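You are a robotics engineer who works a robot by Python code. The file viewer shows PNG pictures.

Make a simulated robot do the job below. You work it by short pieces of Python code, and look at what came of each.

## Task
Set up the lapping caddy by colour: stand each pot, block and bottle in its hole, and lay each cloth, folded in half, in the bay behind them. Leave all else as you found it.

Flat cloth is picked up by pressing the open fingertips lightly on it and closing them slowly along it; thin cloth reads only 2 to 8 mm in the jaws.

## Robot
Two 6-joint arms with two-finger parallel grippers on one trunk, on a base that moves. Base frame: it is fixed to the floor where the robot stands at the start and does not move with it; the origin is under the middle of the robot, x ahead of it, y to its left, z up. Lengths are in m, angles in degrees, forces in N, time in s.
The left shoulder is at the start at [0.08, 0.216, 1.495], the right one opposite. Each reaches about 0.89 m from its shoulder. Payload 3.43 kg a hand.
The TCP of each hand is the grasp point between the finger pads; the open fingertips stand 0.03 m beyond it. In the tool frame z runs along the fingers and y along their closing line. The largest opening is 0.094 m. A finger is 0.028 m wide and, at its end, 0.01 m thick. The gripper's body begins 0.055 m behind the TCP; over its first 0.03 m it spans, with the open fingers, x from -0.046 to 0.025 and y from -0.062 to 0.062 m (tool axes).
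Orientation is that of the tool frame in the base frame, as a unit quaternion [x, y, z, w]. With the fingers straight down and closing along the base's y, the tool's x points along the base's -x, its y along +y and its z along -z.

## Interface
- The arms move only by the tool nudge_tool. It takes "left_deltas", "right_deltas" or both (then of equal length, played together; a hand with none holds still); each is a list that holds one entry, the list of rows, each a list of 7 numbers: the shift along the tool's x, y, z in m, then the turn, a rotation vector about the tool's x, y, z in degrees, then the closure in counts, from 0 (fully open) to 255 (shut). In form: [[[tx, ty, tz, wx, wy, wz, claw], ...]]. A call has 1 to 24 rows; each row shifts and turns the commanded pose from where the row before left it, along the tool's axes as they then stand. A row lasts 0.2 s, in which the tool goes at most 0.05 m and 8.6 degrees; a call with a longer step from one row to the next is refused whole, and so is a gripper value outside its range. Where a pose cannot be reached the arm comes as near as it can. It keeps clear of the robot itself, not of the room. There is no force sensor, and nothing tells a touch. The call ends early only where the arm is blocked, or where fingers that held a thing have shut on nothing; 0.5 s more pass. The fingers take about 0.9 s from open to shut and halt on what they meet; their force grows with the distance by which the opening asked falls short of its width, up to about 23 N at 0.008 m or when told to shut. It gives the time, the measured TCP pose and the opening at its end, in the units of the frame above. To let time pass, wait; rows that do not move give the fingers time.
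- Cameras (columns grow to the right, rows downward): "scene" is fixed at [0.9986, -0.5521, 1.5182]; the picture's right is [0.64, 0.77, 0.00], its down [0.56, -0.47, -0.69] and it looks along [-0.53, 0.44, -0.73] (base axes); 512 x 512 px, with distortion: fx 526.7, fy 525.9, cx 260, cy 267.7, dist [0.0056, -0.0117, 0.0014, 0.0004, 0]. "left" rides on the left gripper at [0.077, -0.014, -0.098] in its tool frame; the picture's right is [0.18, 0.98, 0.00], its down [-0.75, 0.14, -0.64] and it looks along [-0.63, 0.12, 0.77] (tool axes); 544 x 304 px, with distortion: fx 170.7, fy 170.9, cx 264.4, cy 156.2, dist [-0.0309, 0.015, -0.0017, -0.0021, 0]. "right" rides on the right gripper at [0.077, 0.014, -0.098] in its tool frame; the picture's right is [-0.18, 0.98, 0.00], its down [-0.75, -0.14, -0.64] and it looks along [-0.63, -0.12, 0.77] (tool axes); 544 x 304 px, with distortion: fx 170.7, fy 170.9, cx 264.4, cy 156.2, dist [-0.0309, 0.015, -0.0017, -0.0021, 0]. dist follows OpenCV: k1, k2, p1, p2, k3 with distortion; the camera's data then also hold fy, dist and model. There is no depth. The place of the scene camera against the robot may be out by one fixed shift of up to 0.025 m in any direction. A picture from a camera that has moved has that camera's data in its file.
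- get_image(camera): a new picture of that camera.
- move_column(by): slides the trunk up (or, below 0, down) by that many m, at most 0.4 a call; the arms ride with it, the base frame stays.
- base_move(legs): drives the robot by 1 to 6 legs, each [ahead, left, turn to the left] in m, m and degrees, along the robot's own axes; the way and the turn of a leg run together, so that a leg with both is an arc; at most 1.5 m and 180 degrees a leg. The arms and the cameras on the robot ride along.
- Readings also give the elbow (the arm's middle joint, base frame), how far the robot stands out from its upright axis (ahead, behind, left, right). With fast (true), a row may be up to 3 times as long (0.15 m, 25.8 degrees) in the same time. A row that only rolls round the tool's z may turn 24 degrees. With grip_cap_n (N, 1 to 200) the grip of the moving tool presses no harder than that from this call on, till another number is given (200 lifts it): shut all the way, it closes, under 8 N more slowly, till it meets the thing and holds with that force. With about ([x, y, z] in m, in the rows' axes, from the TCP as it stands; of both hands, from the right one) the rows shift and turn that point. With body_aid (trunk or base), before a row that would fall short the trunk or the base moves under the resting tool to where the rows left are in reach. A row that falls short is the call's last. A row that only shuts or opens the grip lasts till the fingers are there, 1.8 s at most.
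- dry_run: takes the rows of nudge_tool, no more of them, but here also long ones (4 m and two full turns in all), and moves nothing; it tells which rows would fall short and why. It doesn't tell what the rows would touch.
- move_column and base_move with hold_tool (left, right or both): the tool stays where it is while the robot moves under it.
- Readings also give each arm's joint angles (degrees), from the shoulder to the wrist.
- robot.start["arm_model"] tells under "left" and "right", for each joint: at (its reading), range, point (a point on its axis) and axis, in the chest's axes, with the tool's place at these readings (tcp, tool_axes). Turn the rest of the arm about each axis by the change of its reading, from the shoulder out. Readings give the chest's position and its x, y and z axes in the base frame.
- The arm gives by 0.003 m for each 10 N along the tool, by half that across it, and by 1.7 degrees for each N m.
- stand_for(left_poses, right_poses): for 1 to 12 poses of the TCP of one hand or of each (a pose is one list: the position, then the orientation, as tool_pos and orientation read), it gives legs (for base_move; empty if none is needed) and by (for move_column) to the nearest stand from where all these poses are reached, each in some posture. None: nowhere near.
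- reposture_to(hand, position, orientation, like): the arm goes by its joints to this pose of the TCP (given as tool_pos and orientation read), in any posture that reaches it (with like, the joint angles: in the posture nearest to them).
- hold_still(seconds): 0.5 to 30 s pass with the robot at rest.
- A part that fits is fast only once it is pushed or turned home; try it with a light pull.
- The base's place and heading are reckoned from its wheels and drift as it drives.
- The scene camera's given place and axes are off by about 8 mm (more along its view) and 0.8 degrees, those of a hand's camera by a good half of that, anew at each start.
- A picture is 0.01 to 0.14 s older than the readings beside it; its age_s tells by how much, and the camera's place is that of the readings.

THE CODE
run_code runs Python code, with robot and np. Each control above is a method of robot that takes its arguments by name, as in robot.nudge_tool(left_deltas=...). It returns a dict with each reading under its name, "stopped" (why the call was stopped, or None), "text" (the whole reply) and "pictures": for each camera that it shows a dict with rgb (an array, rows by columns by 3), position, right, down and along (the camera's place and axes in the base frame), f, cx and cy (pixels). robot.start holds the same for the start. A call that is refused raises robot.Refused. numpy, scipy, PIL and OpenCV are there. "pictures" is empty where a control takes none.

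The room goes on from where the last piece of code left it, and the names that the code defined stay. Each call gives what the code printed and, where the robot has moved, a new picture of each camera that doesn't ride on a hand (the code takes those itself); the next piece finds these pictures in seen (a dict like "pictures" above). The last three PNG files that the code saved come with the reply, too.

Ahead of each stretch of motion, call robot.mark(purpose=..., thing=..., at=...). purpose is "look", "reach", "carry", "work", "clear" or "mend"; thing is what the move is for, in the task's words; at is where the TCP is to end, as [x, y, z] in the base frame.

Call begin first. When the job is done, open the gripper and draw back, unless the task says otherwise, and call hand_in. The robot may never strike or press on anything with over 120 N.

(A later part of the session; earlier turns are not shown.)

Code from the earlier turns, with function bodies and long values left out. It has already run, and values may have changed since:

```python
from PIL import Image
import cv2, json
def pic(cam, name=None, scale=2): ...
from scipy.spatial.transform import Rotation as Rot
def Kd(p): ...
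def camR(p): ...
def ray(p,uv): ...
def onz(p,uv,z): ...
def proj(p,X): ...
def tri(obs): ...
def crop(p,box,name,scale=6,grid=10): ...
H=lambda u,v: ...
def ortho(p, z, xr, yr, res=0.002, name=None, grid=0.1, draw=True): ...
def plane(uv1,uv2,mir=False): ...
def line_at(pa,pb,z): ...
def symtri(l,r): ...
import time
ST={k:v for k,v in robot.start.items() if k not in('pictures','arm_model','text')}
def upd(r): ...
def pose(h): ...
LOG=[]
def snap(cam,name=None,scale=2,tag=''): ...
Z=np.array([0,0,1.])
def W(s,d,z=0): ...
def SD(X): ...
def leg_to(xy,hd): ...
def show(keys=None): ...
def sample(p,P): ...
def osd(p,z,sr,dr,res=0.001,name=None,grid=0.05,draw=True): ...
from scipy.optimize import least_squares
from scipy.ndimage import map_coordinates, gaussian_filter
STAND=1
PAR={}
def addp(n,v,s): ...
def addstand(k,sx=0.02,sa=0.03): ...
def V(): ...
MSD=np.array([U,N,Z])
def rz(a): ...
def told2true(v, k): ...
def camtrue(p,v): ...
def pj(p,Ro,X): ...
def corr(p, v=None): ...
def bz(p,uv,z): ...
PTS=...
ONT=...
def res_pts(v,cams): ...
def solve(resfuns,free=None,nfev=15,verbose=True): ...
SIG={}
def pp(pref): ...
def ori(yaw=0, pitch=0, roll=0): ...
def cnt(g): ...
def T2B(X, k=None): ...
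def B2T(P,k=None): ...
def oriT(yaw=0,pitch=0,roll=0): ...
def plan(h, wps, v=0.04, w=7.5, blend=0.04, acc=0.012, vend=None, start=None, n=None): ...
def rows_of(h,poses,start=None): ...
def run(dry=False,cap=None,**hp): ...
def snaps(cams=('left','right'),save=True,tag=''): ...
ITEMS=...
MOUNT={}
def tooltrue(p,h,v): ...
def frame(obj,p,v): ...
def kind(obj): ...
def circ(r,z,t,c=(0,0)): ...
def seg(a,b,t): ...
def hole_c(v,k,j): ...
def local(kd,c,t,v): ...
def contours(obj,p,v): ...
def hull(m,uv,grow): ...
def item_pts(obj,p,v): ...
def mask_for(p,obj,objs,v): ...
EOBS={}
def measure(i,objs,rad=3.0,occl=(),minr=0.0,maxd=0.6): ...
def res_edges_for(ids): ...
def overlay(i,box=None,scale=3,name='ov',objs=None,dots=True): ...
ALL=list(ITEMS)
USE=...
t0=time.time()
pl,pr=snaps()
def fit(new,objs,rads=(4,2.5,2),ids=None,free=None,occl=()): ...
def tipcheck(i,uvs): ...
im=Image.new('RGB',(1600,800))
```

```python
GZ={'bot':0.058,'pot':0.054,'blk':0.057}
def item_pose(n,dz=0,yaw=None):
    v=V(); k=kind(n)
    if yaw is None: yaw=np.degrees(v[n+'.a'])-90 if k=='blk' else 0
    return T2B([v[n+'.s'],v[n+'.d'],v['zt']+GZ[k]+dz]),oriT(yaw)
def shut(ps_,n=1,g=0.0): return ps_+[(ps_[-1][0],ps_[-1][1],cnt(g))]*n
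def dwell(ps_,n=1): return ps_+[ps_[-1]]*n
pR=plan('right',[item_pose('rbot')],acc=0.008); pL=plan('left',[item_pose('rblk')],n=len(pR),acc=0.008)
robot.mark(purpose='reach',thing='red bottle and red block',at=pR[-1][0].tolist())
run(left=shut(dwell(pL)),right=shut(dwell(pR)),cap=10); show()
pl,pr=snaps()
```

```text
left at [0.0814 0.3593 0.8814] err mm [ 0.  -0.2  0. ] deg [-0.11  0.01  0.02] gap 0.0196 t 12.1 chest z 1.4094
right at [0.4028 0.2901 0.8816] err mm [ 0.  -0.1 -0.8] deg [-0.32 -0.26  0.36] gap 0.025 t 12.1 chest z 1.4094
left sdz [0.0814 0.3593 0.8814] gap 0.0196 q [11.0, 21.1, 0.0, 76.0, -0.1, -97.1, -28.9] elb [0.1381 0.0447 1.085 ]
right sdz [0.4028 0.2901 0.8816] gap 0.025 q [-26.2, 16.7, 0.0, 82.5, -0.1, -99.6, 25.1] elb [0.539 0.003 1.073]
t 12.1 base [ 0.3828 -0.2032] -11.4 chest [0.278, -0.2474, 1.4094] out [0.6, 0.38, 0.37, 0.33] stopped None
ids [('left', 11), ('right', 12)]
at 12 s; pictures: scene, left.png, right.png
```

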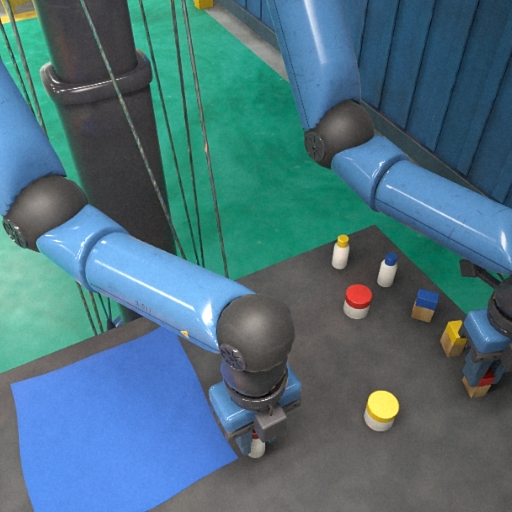

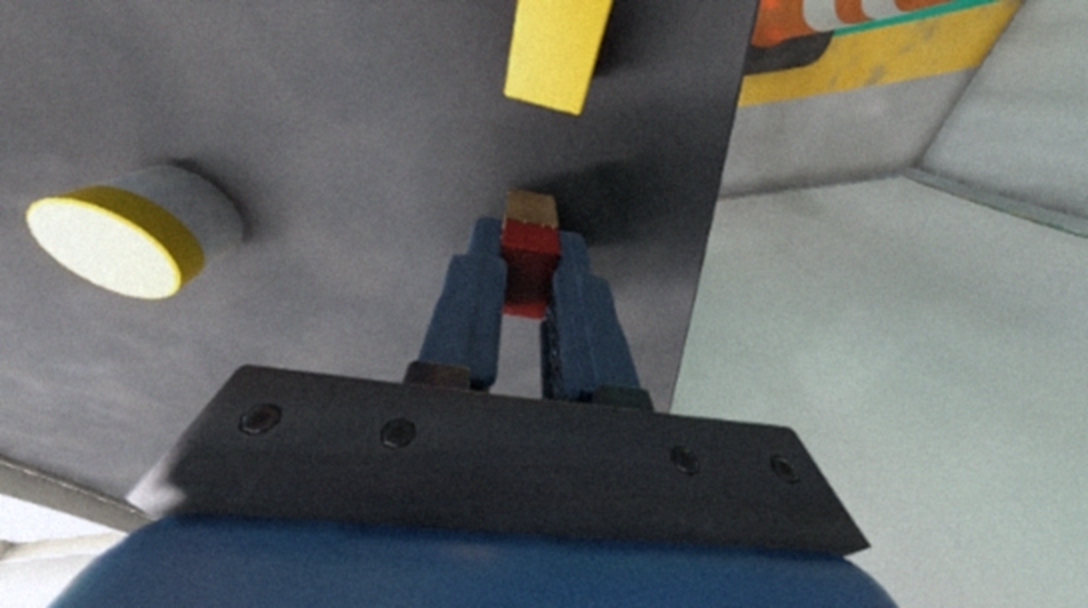

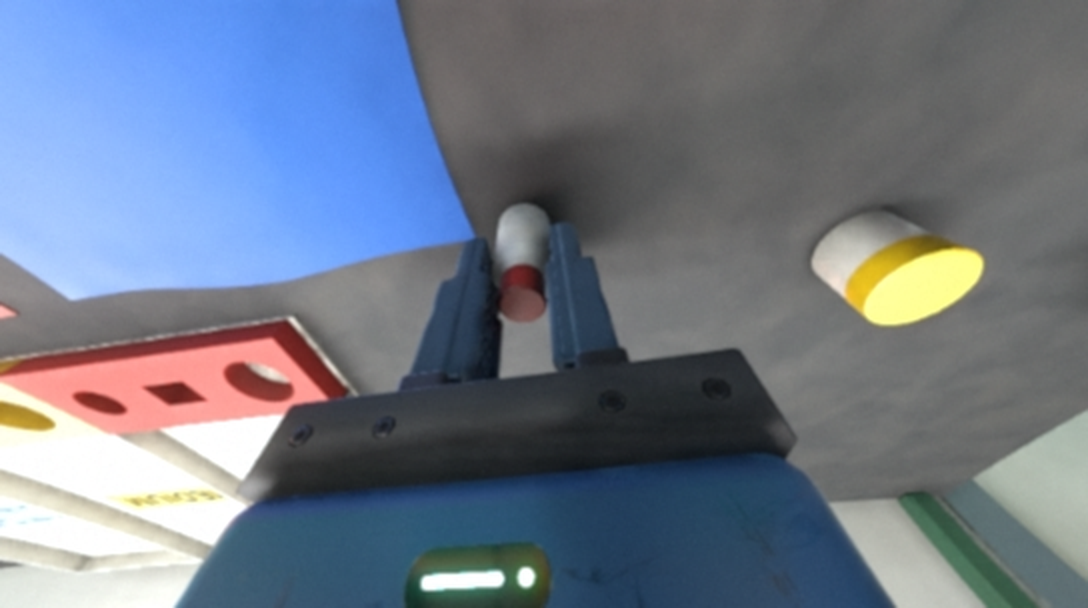

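```python
print('wall foot',bz(LOG[2],[(220,10),(512,245)],0), 'cone',bz(LOG[0],[(317,118)],0))
HELD={}
def hold(h,n,p):
    # in-hand pose of item n, from the picture p taken at the grasp
    v=V(); ob=n+'@'+h[0].upper(); k=kind(n); Rt,ot=tooltrue(p,h,v); R,o=frame(n,p,v)
    x=Rt.T@(o-ot); up=Rt.T@np.array([0,0,-1.])
    addp(ob+'.x',x[0],0.003); addp(ob+'.y',0.,0.002); addp(ob+'.z',x[2],0.0005); addp(ob+'.rx',0.,0.01); addp(ob+'.ry',float(up[0]),0.02)
    addp(ob+'.a',np.pi/2 if k=='blk' else 0.,0.01 if k=='blk' else 1e-6); HELD[h]=ob; ON.remove(n); return ob
ON=list(ITEMS)
hold('left','rblk',pl); hold('right','rbot',pr)
fit([pl['id'],pr['id']],ON+['cad']+list(HELD.values()),rads=(3,2))
pp('rblk@');pp('rbot@')
overlay(pl['id'],(200,70,330,200),7,name='left');overlay(pr['id'],(200,70,330,200),7,name='right')
def hole(n):
    v=V(); k='ryb'.index(n[0]); j={'pot':0,'blk':1,'bot':2}[kind(n)]; R,o=frame('cad',None,v)
    return R@np.r_[hole_c(v,k,j),v['cad.h']]+o
def place_pose(h,dz,yaw=0,upright=True):
    # TCP pose that puts the held item's foot dz over the rim of its hole
    v=V(); ob=HELD[h]; Q=oriT(yaw+np.degrees(v['cad.a']))
    if kind(ob)=='blk': Q=Q*Rot.from_rotvec([0,0,v[ob+'.a']-np.pi/2])
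    if upright: Q=Q*Rot.from_rotvec([v[ob+'.rx'],v[ob+'.ry'],0]).inv()
    return T2B(hole(ob)+[0,0,dz])-Q.apply([v[ob+'.x'],v[ob+'.y'],v[ob+'.z']]),Q
p,Q=place_pose('right',0.03); p0,Q0=pose('right')
pR=plan('right',[(p0+[0,0,0.07],Q0),(p+[0,0,0.025],Q),(p,Q)],blend=0.05)
p0,Q0=pose('left')
pL=plan('left',[(p0+[0,0,0.088],Q0),(T2B([-0.13,0.24,0.97]),Q0),(T2B([-0.27,-0.02,0.97]),Q0)],blend=0.06,v=0.045)
run(dry=True,left=pL,right=pR)
```

```text
wall foot [[-1.047  -2.9711 -0.    ]
 [-1.0772 -0.287  -0.    ]] cone [[-0.4848  0.3201  0.    ]]
rms 0.5063374282133772 n 2698
rblk@L.x=-0.0006(0.7)  rblk@L.y=0.0002(0.6)  rblk@L.z=0.0573(0.5)  rblk@L.rx=-0.0002(8.8)  rblk@L.ry=0.0188(8.3)  rblk@L.a=1.5697(9.3)
rbot@R.x=-0.0009(0.7)  rbot@R.y=-0.0001(0.5)  rbot@R.z=0.0570(0.5)  rbot@R.rx=0.0013(4.6)  rbot@R.ry=0.0045(7.3)  rbot@R.a=0.0000(0.0)
17 rows: left hand would fall short: row 13 (row 13: joint 5 at its end (1 is at the shoulder); short by 0.044 m and 0.0 degrees; another posture of the arm reaches the last pose; with body_aid the robot looks for a place from which the rows are in reach)
at 12 s; pictures: scene, left.png, right.png
```

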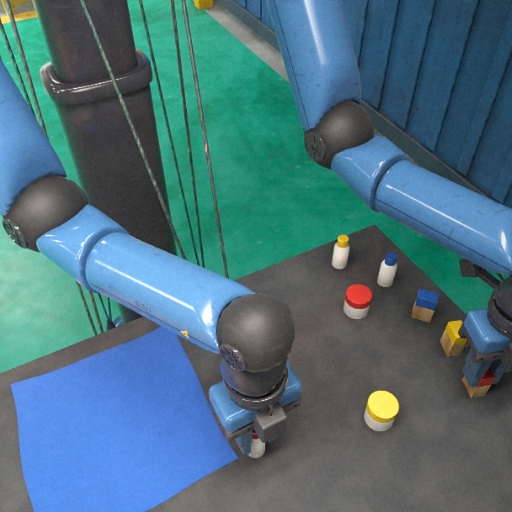

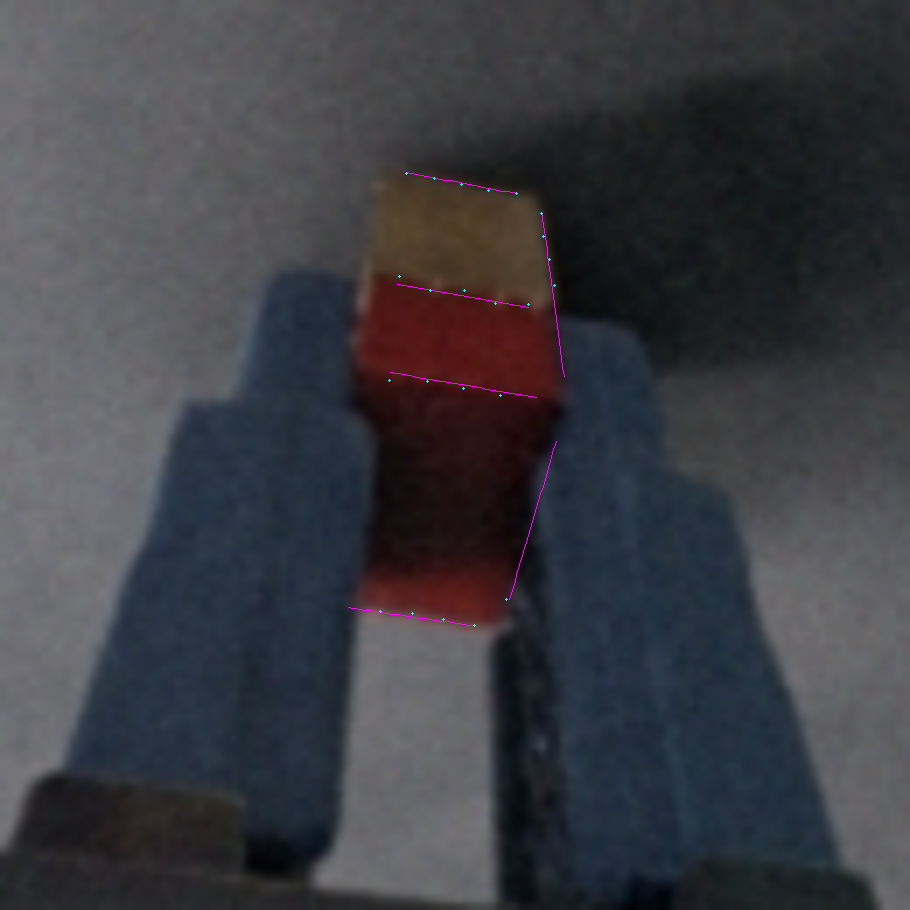

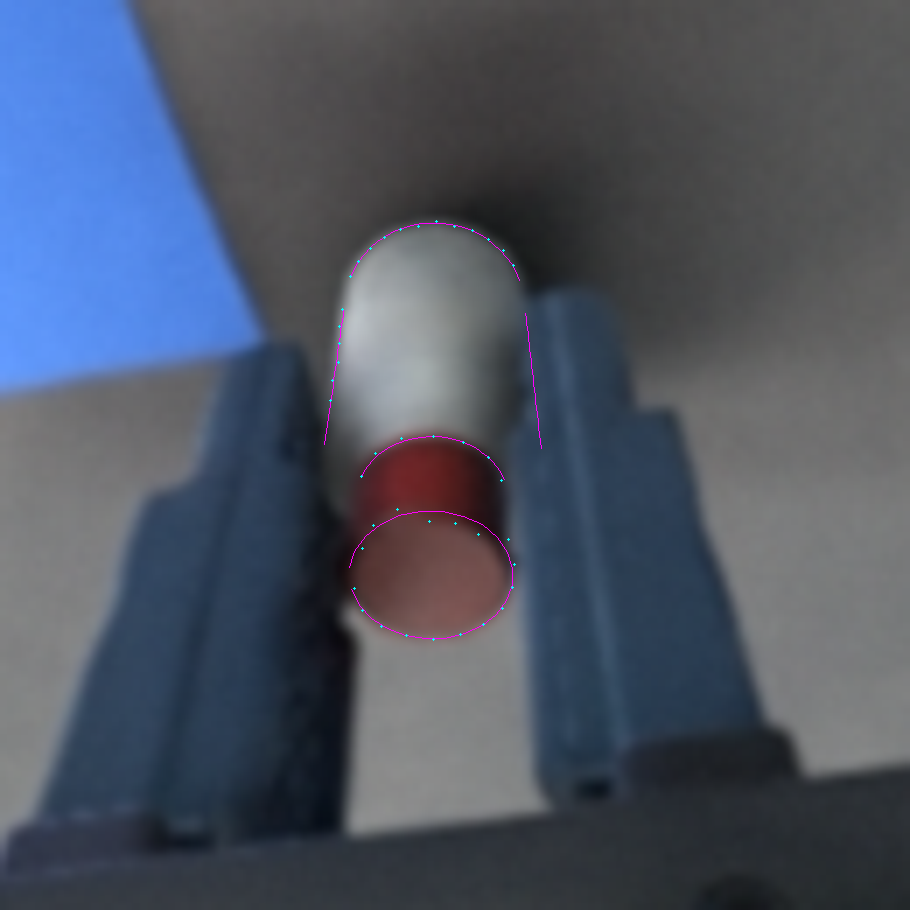

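```python
AM=robot.start['arm_model']
def chest(): 
    A=np.array(ST['chest axes'],float); c=np.array(ST['chest position'],float)
    return A,c
print(ST['chest axes'])
def chestR():
    hd=np.radians(ST['robot x, y, heading'][2]); return rz(hd),np.array(ST['chest position'],float)
def fk_c(h,q):
    m=AM[h]; R=np.eye(3); t=np.zeros(3); pts=[]
    for j in range(7):
        pt=np.array(m['point'][j]); pts.append(R@pt+t)
        if j==2: continue
        ax=np.array(m['axis'][j]); Rj=cv2.Rodrigues(ax/np.linalg.norm(ax)*np.radians(q[j]-m['at'][j]))[0]
        t=R@(pt-Rj@pt)+t; R=R@Rj
    return R@np.array(m['tcp'])+t,R@np.array(m['tool_axes']).T,pts
def ik(h,p,Q,q0=None,ch=None):
    Rc,c=ch or chestR(); pc=Rc.T@(p-c); Qc=Rc.T@Q.as_matrix(); q=np.array(q0 if q0 is not None else ST[h+'_joint angles'],float); idx=[0,1,3,4,5,6]
    def f(x):
        qq=np.zeros(7);qq[idx]=x; a,B,_=fk_c(h,qq); return np.r_[a-pc,0.2*cv2.Rodrigues(B@Qc.T)[0].ravel()]
    lo=np.full(6,-400.);lo[2]=3; x0=q[idx].copy(); x0[2]=max(x0[2],15)
    s=least_squares(f,x0,bounds=(lo,np.full(6,400.)),xtol=1e-6,ftol=1e-8,max_nfev=60); q[idx]=s.x
    return q,np.linalg.norm(s.fun)
def lean(h,poses,lim=112.5,ch=None):
    # lean the fingers away from the shoulder where the wrist would meet its limit
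    Rc,c=ch or chestR(); sh=c+Rc@np.array(AM[h]['point'][1]); q=None; need=[]; axs=[]
    for p,Q,g in poses:
        d=p-sh; ax=np.cross(d,Z); ax/=np.linalg.norm(ax); axs.append(ax); a=0
        for it in range(4):
            q,e=ik(h,p,Rot.from_rotvec(ax*np.radians(a))*Q,q,ch)
            if q[5]>=-lim-0.3: break
            a+=-lim-q[5]
        need.append(a)
    need=np.array(need); sm=np.array([max(need[j]-1.5*abs(i-j) for j in range(len(need))) for i in range(len(need))])
    sm[-1]=need[-1]
    if sm.max()>0: print('lean',sm.round(1))
    return [(p,Rot.from_rotvec(ax*np.radians(a))*Q,g) for (p,Q,g),ax,a in zip(poses,axs,sm)]
for h in('left','right'):
    print(ik(h,*pose(h)),ST[h+'_joint angles'])
p0,Q0=pose('left')
pL=lean('left',plan('left',[(p0+[0,0,0.085],Q0),(T2B([-0.14,0.25,0.965]),Q0),(T2B([-0.30,-0.02,0.96]),Q0)],blend=0.06,v=0.045))
print(ik('left',*pL[-1][:2]))
pR=lean('right',pR)
r=run(dry=True,left=pL,right=pR)
```

```text
[[0.9795, -0.2012, -0.0001], [0.2012, 0.9795, 0.0], [0.0001, 0.0, 1.0]]
(array([ 10.7316,  21.2036,   0.    ,  75.6578,  -0.0292, -96.993 , -28.8802]), np.float64(1.993660514177532e-09)) [11.0, 21.1, 0.0, 76.0, -0.1, -97.1, -28.9]
(array([-25.9771,  16.5279,   0.    ,  82.5848,  -0.0876, -99.5223,  25.0024]), np.float64(5.177706965546932e-11)) [-26.2, 16.7, 0.0, 82.5, -0.1, -99.6, 25.1]
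lean [0.  0.  0.  0.  0.  0.4 0.3 0.  0.  0.  0.6 0.9 0.9 0.6 0.  0.  0.  0. ]
(array([  78.6873,   21.5091,    0.    ,   89.4498,   -0.1276, -110.981 ,  -96.8794]), np.float64(3.799588959467664e-07))
18 rows: every row is in reach
at 12 s; pictures: scene
```

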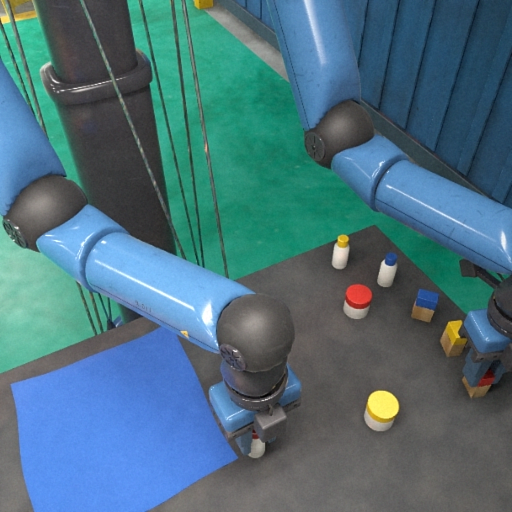

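```python
robot.mark(purpose='carry',thing='red bottle',at=place_pose('right',-0.017)[0].tolist())
run(left=pL,right=pR); show()
pr,=snaps(('right',))
fit([pr['id']],ON+['cad',HELD['right']],rads=(3,2))
def offs(h,p=None):
    v=V(); p=p or [x for x in LOG if x['cam']==h][-1]; R,o=frame(HELD[h],p,v); d=o-hole(HELD[h])
    print(HELD[h],'foot - hole mm',(d*1000).round(2),'tilt',np.degrees(R[:2,2]).round(2),'yaw',round(float((np.degrees(np.arctan2(R[1,0],R[0,0])-v['cad.a'])+90)%180-90),2)); return d
offs('right')
for x in('right','zt','cad','rbot@'): pp(x)
overlay(pr['id'],(130,40,400,200),5,name='right')
```

```text
left at [-0.2996 -0.0213  0.9594] err mm [ 0.4 -1.3 -0.6] deg [ 0.36  0.2  -0.11] gap 0.0196 t 16.2 chest z 1.4094
right at [0.714  0.3528 0.9322] err mm [ 0.5 -1.4 -0.5] deg [ 0.18  0.2  -0.33] gap 0.025 t 16.2 chest z 1.4094
left sdz [-0.2996 -0.0213  0.9594] gap 0.0196 q [79.3, 21.2, 0.0, 89.8, 0.3, -110.8, -97.4] elb [ 0.0049 -0.0846  1.085 ]
right sdz [0.714  0.3528 0.9322] gap 0.025 q [13.0, 22.4, 0.0, 83.0, 0.4, -105.1, -13.4] elb [0.64   0.0447 1.089 ]
t 16.2 base [ 0.3828 -0.2032] -11.4 chest [0.2782, -0.2472, 1.4094] out [0.6, 0.38, 0.74, 0.37] stopped None
ids [('right', 13)]
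rms 0.5189324412430303 n 3017
rbot@R foot - hole mm [ 0.86 -1.16 28.48] tilt [0.3 0.2] yaw -0.36
right.t0=0.0015(0.4)  right.r0=0.0009(0.5)  right.t1=0.0057(0.6)  right.r1=0.0014(0.3)  right.t2=-0.0046(0.7)  right.r2=0.0052(0.2)
zt=0.8261(0.7)
cad.pitch=0.1897(0.1)  cad.depth=0.0693(0.1)  cad.h=0.0205(0.2)  cad.hf=0.0040(5.0)  cad.o0=0.0350(0.1)  cad.o1=0.0992(0.2)  cad.o2=0.1571(0.2)  cad.od=0.0350(0.1)  cad.r0=0.0203(0.1)  cad.r2=0.0130(0.1)  cad.ha=0.0153(0.1)  cad.hb=0.0105(0.1)  cad.s=0.5568(0.4)  cad.d=0.3210(0.6)  cad.a=0.0012(0.3)
rbot@R.x=-0.0017(0.6)  rbot@R.y=-0.0010(0.4)  rbot@R.z=0.0571(0.5)  rbot@R.rx=0.0003(3.5)  rbot@R.ry=0.0106(6.1)  rbot@R.a=0.0000(0.0)
at 16 s; pictures: scene, right.png
```

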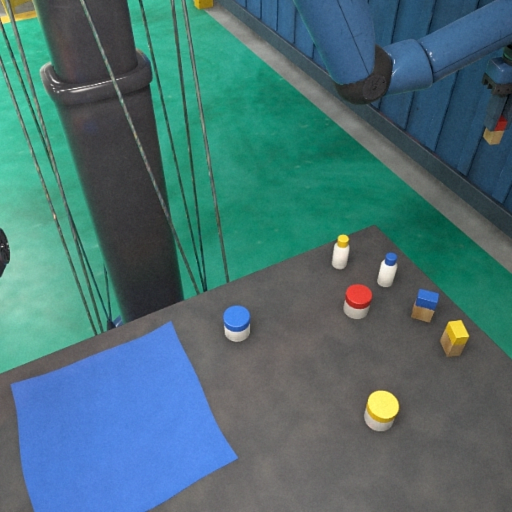

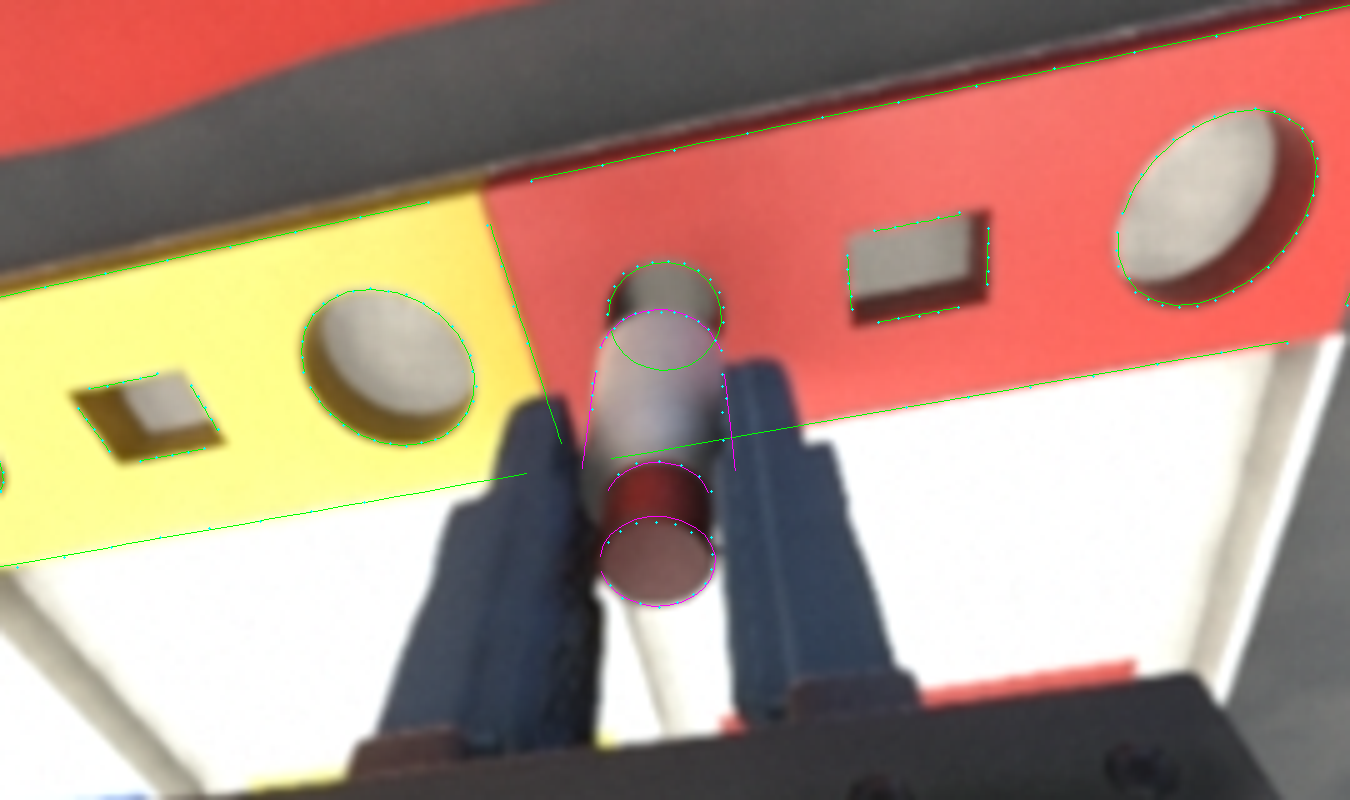

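```python
def jit(p,v):
    k=f"j{p['id']}"
    if k+'.t0' not in PAR or p['cam']=='scene': return None
    if 'piv' not in p: p['piv']=SD(p['st'][p['cam']+'_tool_pos'])
    R=cv2.Rodrigues(np.array([v[f'{k}.r{i}'] for i in range(3)]))[0]
    return R,p['piv']-R@p['piv']+np.array([v[f'{k}.t{i}'] for i in range(3)])
def addjit(p):
    if p['cam']!='scene' and f"j{p['id']}.t0" not in PAR:
        for i in range(3): addp(f"j{p['id']}.t{i}",0.,0.0005); addp(f"j{p['id']}.r{i}",0.,0.0015)
def camtrue(p,v):
    c=p['cam']
    if 'R0' not in p: p['R0']=MSD@camR(p); p['o0']=SD(p['position'])
    R=p['R0']; o=p['o0']+R@np.array([v[f'{c}.t{i}'] for i in range(3)])
    R=R@cv2.Rodrigues(np.array([v[f'{c}.r{i}'] for i in range(3)]))[0]
    if c!='scene':
        J=jit(p,v)
        if J: R=J[0]@R; o=J[0]@o+J[1]
        Rs,ts=told2true(v,p['stand']); R=Rs@R; o=Rs@o+ts
    return R,o
def tooltrue(p,h,v):
    key='tool'+h
    if key not in p:
        if p['cam']==h:
            Rt=camR(p)@MOUNT[h][0].T; o=np.array(p['position'])-Rt@MOUNT[h][1]
        else: Rt=Rot.from_quat(p['st'][h+'_orientation']).as_matrix(); o=p['st'][h+'_tool_pos']
        p[key]=(MSD@Rt,SD(o))
    R,o=p[key]; J=jit(p,v) if p['cam']==h else None
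    if J: R=J[0]@R; o=J[0]@o+J[1]
    Rs,ts=told2true(v,p['stand']); return Rs@R,Rs@o+ts
class Rec(dict):
    def __init__(s,d): super().__init__(d); s.used=set()
    def __getitem__(s,k): s.used.add(k); return dict.__getitem__(s,k)
    def get(s,k,d=None): return s[k] if k in s else d
def solve(resfuns,free=None,nfev=4,verbose=True):
    names=[k for k in PAR if PAR[k][2]>1e-5 and (free is None or free(k))]; ix={k:i for i,k in enumerate(names)}
    mu=np.array([PAR[k][1] for k in names]); sg=np.array([PAR[k][2] for k in names])
    def ev(g,v):
        cache={}
        def cams(i):
            if i not in cache: cache[i]=camtrue(LOG[i],v)
            return cache[i]
        return g(v,cams)
    blocks=[]
    for g in resfuns:
        v=Rec(V()); r=ev(g,v); used=[k for k in v.used if k in ix]
        if not used: continue
        v=V(); J=np.zeros((len(r),len(used)))
        for a,k in enumerate(used):
            x=v[k]; v[k]=x+1e-6; J[:,a]=(ev(g,v)-r)/1e-6; v[k]=x
        blocks.append((g,[ix[k] for k in used],J))
    for it in range(nfev*2):
        v=V(); x=np.array([v[k] for k in names]); A=np.diag(1/sg**2); b=(mu-x)/sg**2; rs=[]
        for g,u,J in blocks:
            r=ev(g,v); w=1/(1+r*r/2.25); A[np.ix_(u,u)]+=J.T@(J*w[:,None]); b[u]-=J.T@(w*r); rs.append(r*np.sqrt(w))
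        dx=np.linalg.solve(A,b)
        for k,y in zip(names,x+dx): PAR[k][0]=float(y)
    SIG.update(dict(zip(names,np.sqrt(np.diag(np.linalg.inv(A))))))
    if verbose: print('rms %.3f'%np.sqrt(np.mean(np.concatenate(rs)**2)),'params',len(names))
def fit(new,objs,rads=(4,2.5,2),free=None,occl=()):
    for i in new:
        USE[i]=[o_ for o_ in objs if '@' not in o_ or o_.split('@')[1][0]==LOG[i]['cam'][0].upper()]; addjit(LOG[i])
    for rad in rads:
        for i in new: measure(i,USE[i],rad,occl)
        solve([res_pts]+[res_edges_for([i]) for i in USE if EOBS[i]],free=free,verbose=rad==rads[-1])
for i in USE: addjit(LOG[i])
t0=time.time(); fit([13],USE[13],rads=(2,1.5)); print(time.time()-t0)
offs('right')
for x in('left','right','zt','cad','pot','bot','blk','rbot@','j13'): pp(x)
def servo(h,dz,keep=True,p=None):
    # TCP pose that brings the foot, as last seen, dz over the middle of the rim
    d=offs(h,p); Rs,_=told2true(V(),STAND); p0,Q0=pose(h); return p0+MSD.T@Rs.T@(np.array([0,0,dz])-d),Q0
```

```text
rms 0.446 params 171
0.6417639255523682
rbot@R foot - hole mm [ 0.75 -1.27 28.84] tilt [0.21 0.23] yaw -0.34
left.t0=0.0012(1.1)  left.r0=-0.0007(1.6)  left.t1=0.0023(1.1)  left.r1=0.0067(1.3)  left.t2=0.0072(1.2)  left.r2=-0.0023(1.3)
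right.t0=0.0016(1.2)  right.r0=0.0016(1.6)  right.t1=0.0045(1.2)  right.r1=0.0006(1.1)  right.t2=-0.0057(1.2)  right.r2=0.0054(1.2)
zt=0.8260(0.8)
cad.pitch=0.1902(0.3)  cad.depth=0.0693(0.2)  cad.h=0.0202(0.4)  cad.hf=0.0040(5.0)  cad.o0=0.0351(0.1)  cad.o1=0.0993(0.2)  cad.o2=0.1574(0.3)  cad.od=0.0350(0.1)  cad.r0=0.0203(0.1)  cad.r2=0.0130(0.1)  cad.ha=0.0153(0.1)  cad.hb=0.0105(0.1)  cad.s=0.5565(1.1)  cad.d=0.3191(1.4)  cad.a=0.0009(1.4)
pot.r=0.0199(0.1)  pot.rl=0.0205(0.0)  pot.h=0.0391(0.1)  pot.hl=0.0266(0.2)
bot.r=0.0130(0.1)  bot.rc=0.0086(0.1)  bot.h=0.0622(0.2)  bot.hc=0.0480(0.2)
blk.a=0.0150(0.1)  blk.b=0.0101(0.1)  blk.h=0.0496(0.2)  blk.hc=0.0311(0.2)
rbot@R.x=-0.0001(1.4)  rbot@R.y=-0.0007(1.1)  rbot@R.z=0.0571(0.5)  rbot@R.rx=0.0005(3.4)  rbot@R.ry=0.0106(6.1)  rbot@R.a=0.0000(0.0)
j13.t0=0.0001(0.4)  j13.r0=-0.0006(1.4)  j13.t1=-0.0003(0.4)  j13.r1=-0.0014(0.8)  j13.t2=-0.0000(0.3)  j13.r2=-0.0001(0.9)
at 16 s; pictures: none, as the robot has not moved
```

```python
p,Q=servo('right',0.002)
run(right=plan('right',[(p,Q)],acc=0.007))
pr,=snaps(('right',),False)
fit([pr['id']],ON+['cad',HELD['right']],rads=(2,1.5)); offs('right')
overlay(pr['id'],(215,80,315,170),9,name='right'); crop(pr,(215,80,315,170),'c1',9)
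```

```text
rbot@R foot - hole mm [ 0.75 -1.27 28.84] tilt [0.21 0.23] yaw -0.34
right at [0.7134 0.3541 0.9052] err mm [ 0.1  0.  -0.2] deg [ 0.11  0.01 -0.  ] gap 0.025 t 17.2 chest z 1.4094
ids [('right', 14)]
rms 0.446 params 177
rbot@R foot - hole mm [0.26 0.39 0.98] tilt [0.29 0.15] yaw -0.36
at 17 s; pictures: scene, right.png, c1.png
```

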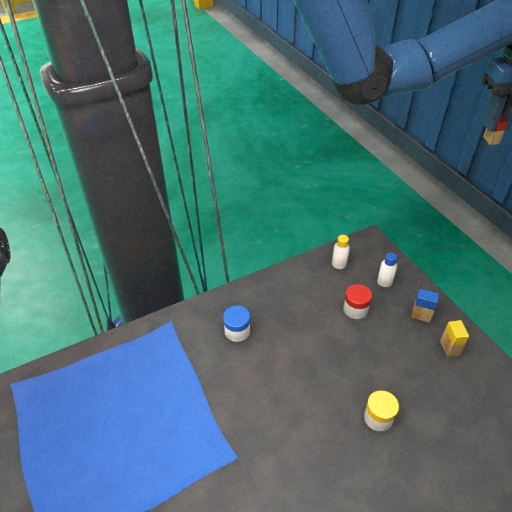

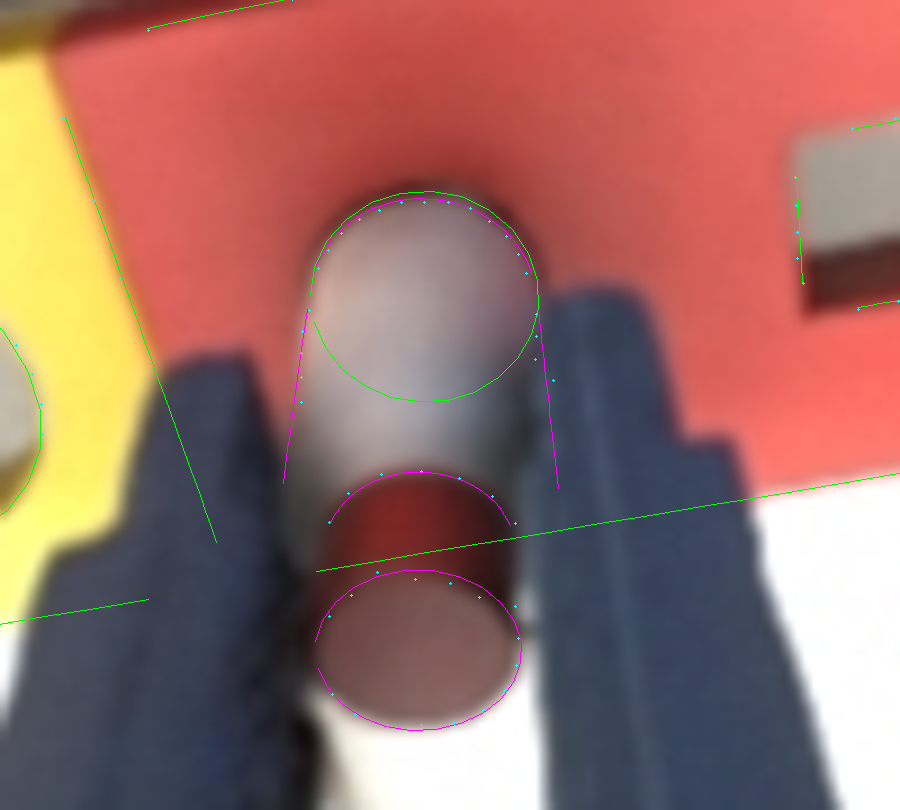

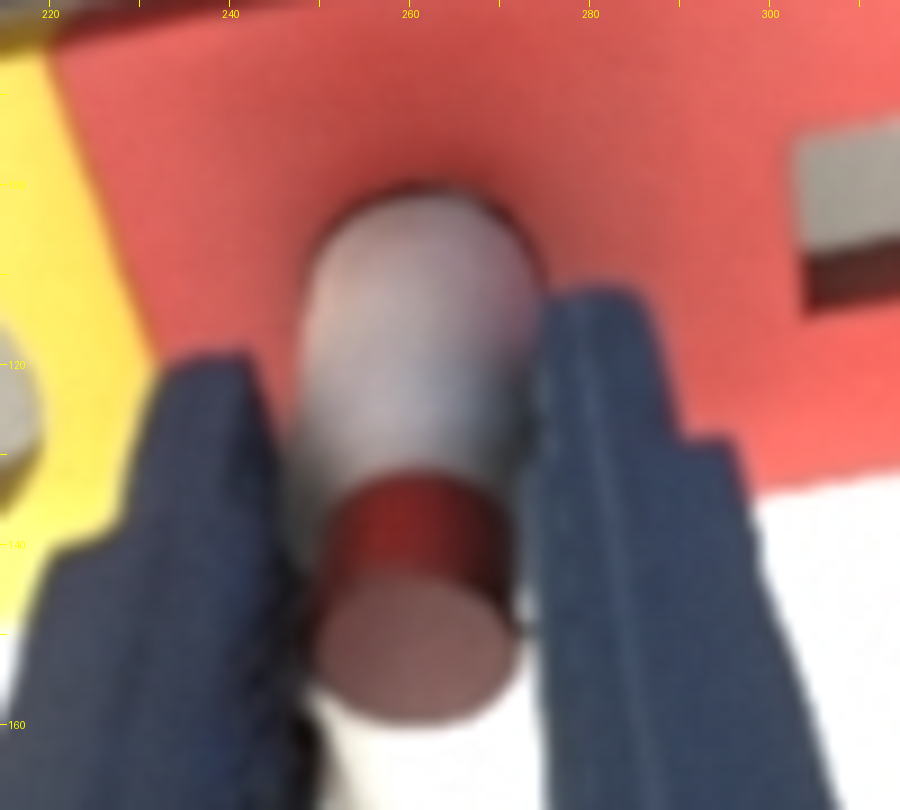

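```python
p=LOG[13]; v=V(); Ro=camtrue(p,v); R,o=frame('cad',p,v)
for k,j in((0,0),(1,0)):
    c=hole_c(v,k,j); e=R.T@(Ro[1]-o); az=np.arctan2(c[1]-e[1],c[0]-e[0]); zs=np.arange(-0.005,0.018,0.0005)
    prof=[]
    for z in zs:
        uv=pj(p,Ro,circ(v['cad.r0'],z,az+np.linspace(-.6,.6,9),c)@R.T+o); prof.append(map_coordinates(p['sm'][2],[uv[:,1],uv[:,0]],order=1).mean())
    g=np.abs(np.gradient(prof)); print('floor at',zs[np.argmax(g)])
p,Q=servo('right',0.0005); p2=p+[0,0,-0.007]
run(right=[(p,Q,255.),((p+p2)/2,Q,255.),(p2,Q,255.)])
pr,=snaps(('right',),False)
fit([pr['id']],ON+['cad'],rads=(2,1.5),occl=[HELD['right']]); offs('right')
overlay(pr['id'],(215,80,315,170),9,name='right',objs=['cad',HELD['right']]); crop(pr,(215,80,315,170),'c1',9)
```

```text
floor at 0.003999999999999992
floor at 0.003999999999999992
rbot@R foot - hole mm [0.26 0.39 0.98] tilt [0.29 0.15] yaw -0.36
right at [0.713  0.3539 0.8979] err mm [-0.1  0.1  0.2] deg [-0.11 -0.01  0.  ] gap 0.025 t 18.3 chest z 1.4094
ids [('right', 15)]
rms 0.441 params 183
rbot@R foot - hole mm [-0.2   0.06 -6.35] tilt [0.3  0.19] yaw -0.37
at 18 s; pictures: scene, right.png, c1.png
```

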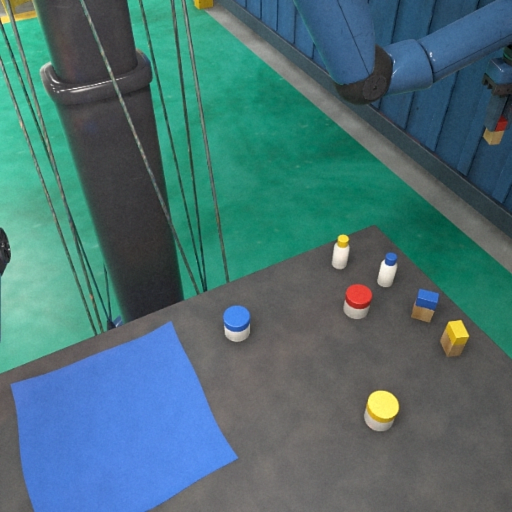

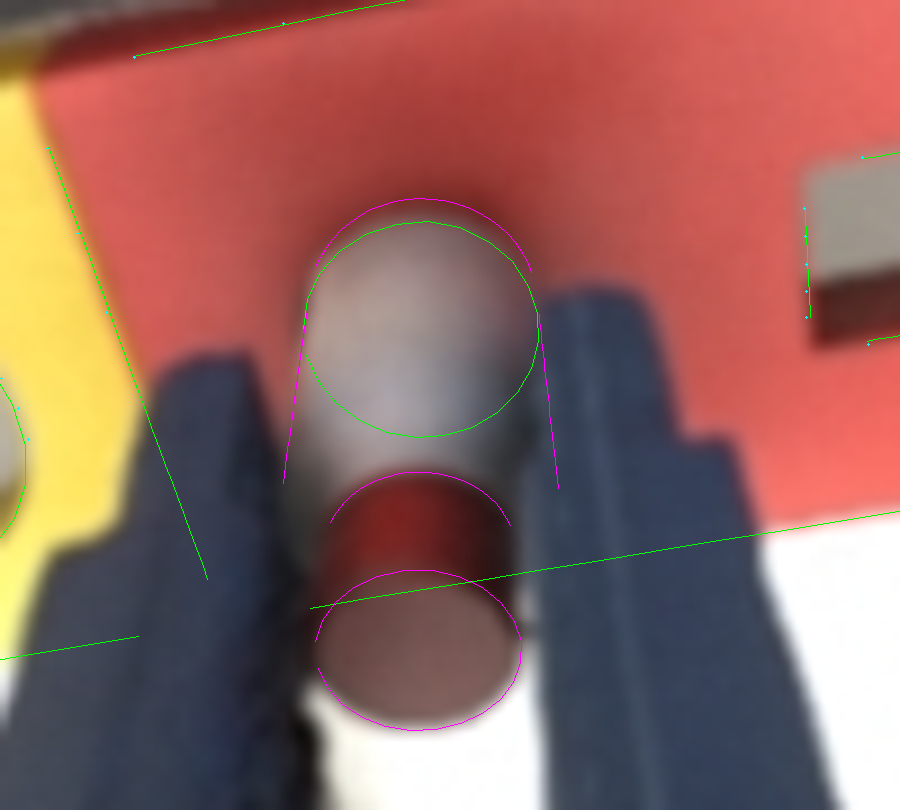

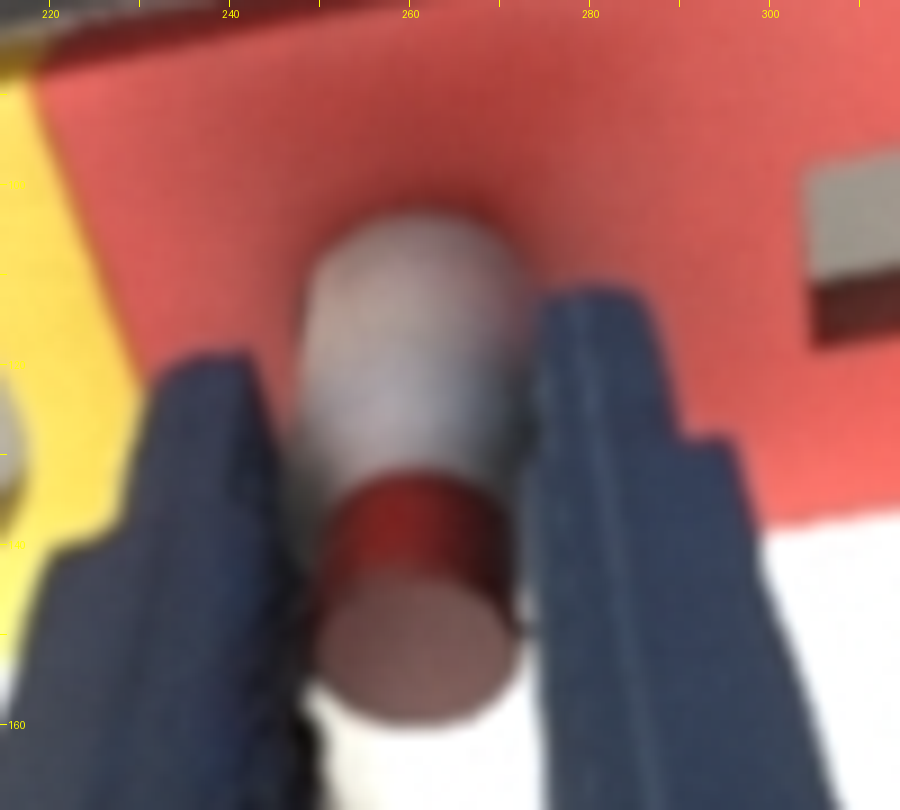

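```python
WID={'bot':0.026,'pot':0.041,'blk':0.02}
PAR['cad.hf']=[0.004,0.004,1e-6]
INC=[]
def seated(h):
    ob=HELD.pop(h); n=ob.split('@')[0]+'_in'; x=hole(ob); k=kind(ob)
    addp(n+'.s',x[0],0.003); addp(n+'.d',x[1],0.003); addp(n+'.z',0.004,0.005); addp(n+'.a',PAR['cad.a'][0],0.05 if k=='blk' else 1e-6); INC.append(n)
def down_open(h,depth,ex=0.016):
    p,Q=pose(h); n=max(1,int(np.ceil(depth/0.005))); g=cnt(WID[kind(HELD[h])]+ex)
    ps_=[(p-[0,0,depth*(k+1)/n],Q,255.) for k in range(n)]
    return ps_+[ps_[-1],(ps_[-1][0],Q,g)]
def grasp_path(h,n,via,yaw=None,up=0.055,ex=0.028):
    p,Q=item_pose(n,0,yaw); g=WID[kind(n)]+ex
    return shut(dwell(lean(h,plan(h,via+[(p+[0,0,up],Q,g),(p,Q,g)],blend=0.04,v=0.045,vend=0.005))))
run(right=down_open('right',0.0102)); seated('right')
p0,Q0=pose('right')
pR=grasp_path('right','ypot',[(p0+[0,0,0.07],Q0)],yaw=10,up=0.065)
r=run(dry=True,right=pR)
```

```text
right at [0.7134 0.3534 0.8875] err mm [ 0.4 -0.4 -0.2] deg [ 0.11  0.01 -0.  ] gap 0.0419 t 19.7 chest z 1.4094
20 rows: every row is in reach
at 20 s; pictures: scene
```

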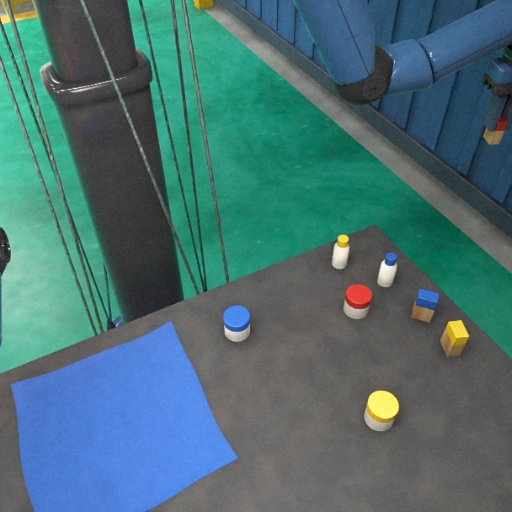

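```python
pr,=snaps(('right',),False); crop(pr,(160,50,370,200),'c1',4)
robot.mark(purpose='reach',thing='yellow pot',at=pR[-1][0].tolist())
run(right=pR)
pr,=snaps(('right',),False)
hold('right','ypot',pr); fit([pr['id']],ON+['cad',HELD['right']],rads=(3,2,1.5),occl=INC); pp('ypot@')
overlay(pr['id'],name='right',scale=2)
```

```text
ids [('right', 16)]
right at [0.2311 0.3308 0.8799] err mm [-0.9 -0.8 -0.6] deg [-0.16 -0.38  0.23] gap 0.0398 t 25.6 chest z 1.4094
ids [('right', 17)]
rms 0.443 params 196
ypot@R.x=-0.0012(1.2)  ypot@R.y=-0.0003(0.9)  ypot@R.z=0.0537(0.4)  ypot@R.rx=-0.0026(6.9)  ypot@R.ry=0.0089(7.7)  ypot@R.a=0.0000(0.0)
at 26 s; pictures: scene, c1.png, right.png
```

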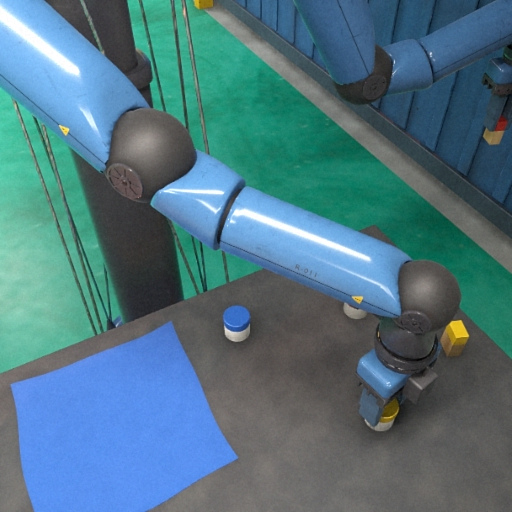

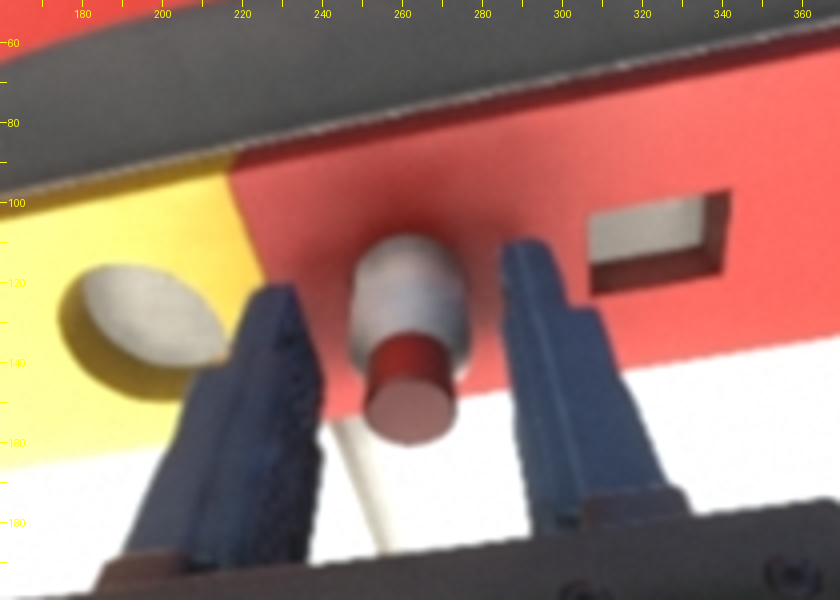

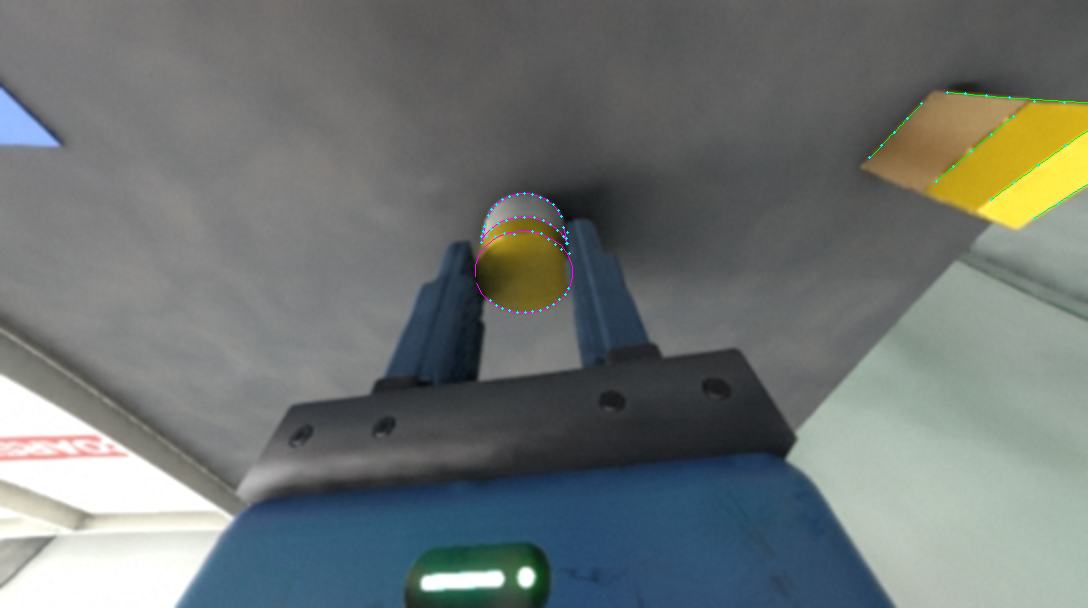

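```python
def look_fit(h,inhole=False,rads=(2.5,1.5),save=True):
    p,=snaps((h,),False)
    if inhole: fit([p['id']],ON+['cad'],rads=rads,occl=[HELD[h]]+INC)
    else: fit([p['id']],ON+['cad',HELD[h]],rads=rads,occl=INC)
    if save: overlay(p['id'],(165,50,365,190),5,name=h,objs=['cad',HELD[h]])
    offs(h); return p
p,Q=place_pose('right',0.005); p0,Q0=pose('right')
top=np.r_[p[:2],0.975]
pR=lean('right',plan('right',[(p0+[0,0,0.06],Q0),(T2B([0.55,0.35,0.975]),Q),(top,Q),(p,Q)],blend=0.03,v=0.045,vend=0.005))
r=run(dry=True,right=pR)
if 'every row' in r['text']:
    robot.mark(purpose='carry',thing='yellow pot',at=place_pose('right',-0.016)[0].tolist())
    run(right=pR); look_fit('right')
```

```text
lean [0.  0.  0.  0.  0.  0.  0.  0.  0.  0.5 0.8 0.7 0.  0.  0.  0.  0.  0.  0. ]
19 rows: every row is in reach
right at [0.7818 0.3516 0.9031] err mm [ 0.8 -1.4 -2.8] deg [-0.06  0.31 -0.05] gap 0.0398 t 29.8 chest z 1.4094
ids [('right', 18)]
rms 0.443 params 202
ypot@R foot - hole mm [ 0.68 -1.3   1.55] tilt [0.64 0.  ] yaw -0.06
at 30 s; pictures: scene, right.png
```

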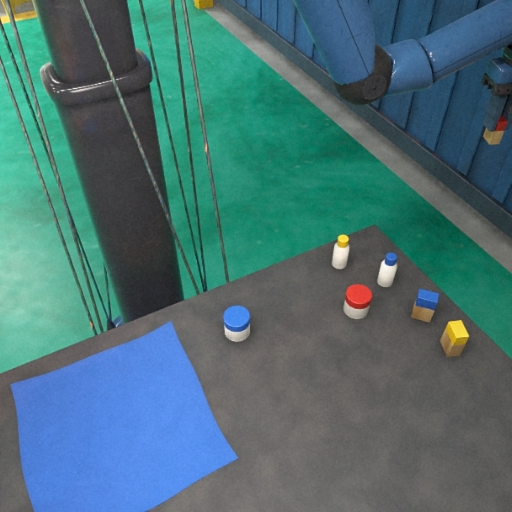

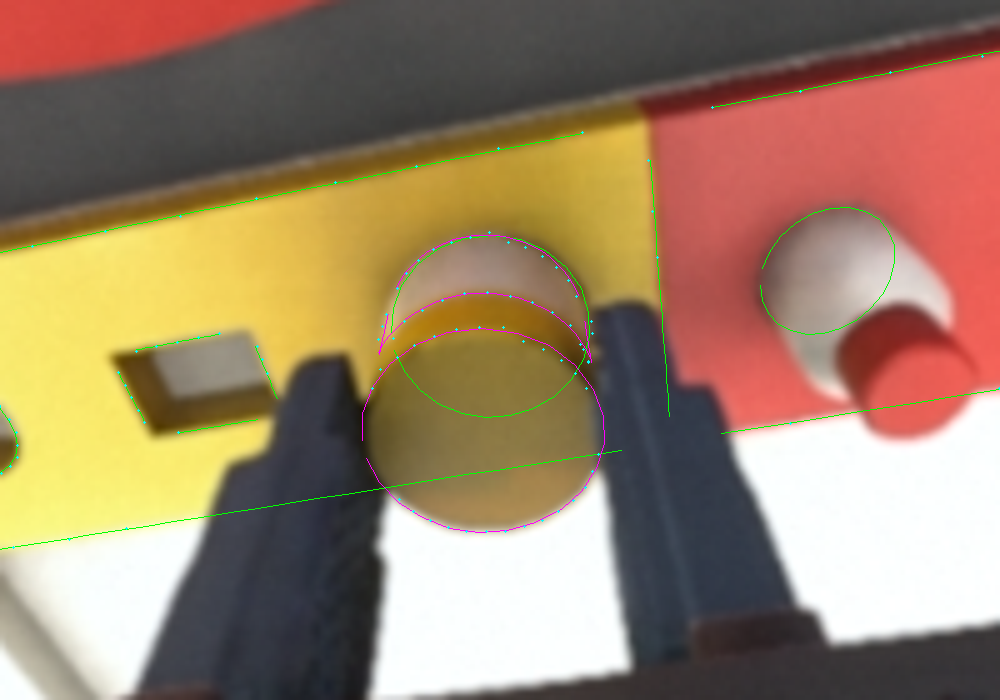

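```python
def enter(h,depth=0.006):
    d=offs(h); p,Q=servo(h,min(d[2],0.0012)); ps_=[(p,Q,255.)]*2
    z0=min(d[2],0.0012)
    return ps_+[(p-[0,0,(z0+depth)*k/2],Q,255.) for k in(1,2)]
run(right=enter('right')); p=look_fit('right',True)
```

```text
ypot@R foot - hole mm [ 0.68 -1.3   1.55] tilt [0.64 0.  ] yaw -0.06
ypot@R foot - hole mm [ 0.68 -1.3   1.55] tilt [0.64 0.  ] yaw -0.06
right at [0.7807 0.3528 0.8961] err mm [-0.4 -0.1  0.6] deg [0. 0. 0.] gap 0.0398 t 30.9 chest z 1.4094
ids [('right', 19)]
rms 0.440 params 208
ypot@R foot - hole mm [-0.28 -0.13 -5.53] tilt [0.66 0.02] yaw -0.08
at 31 s; pictures: scene, right.png
```

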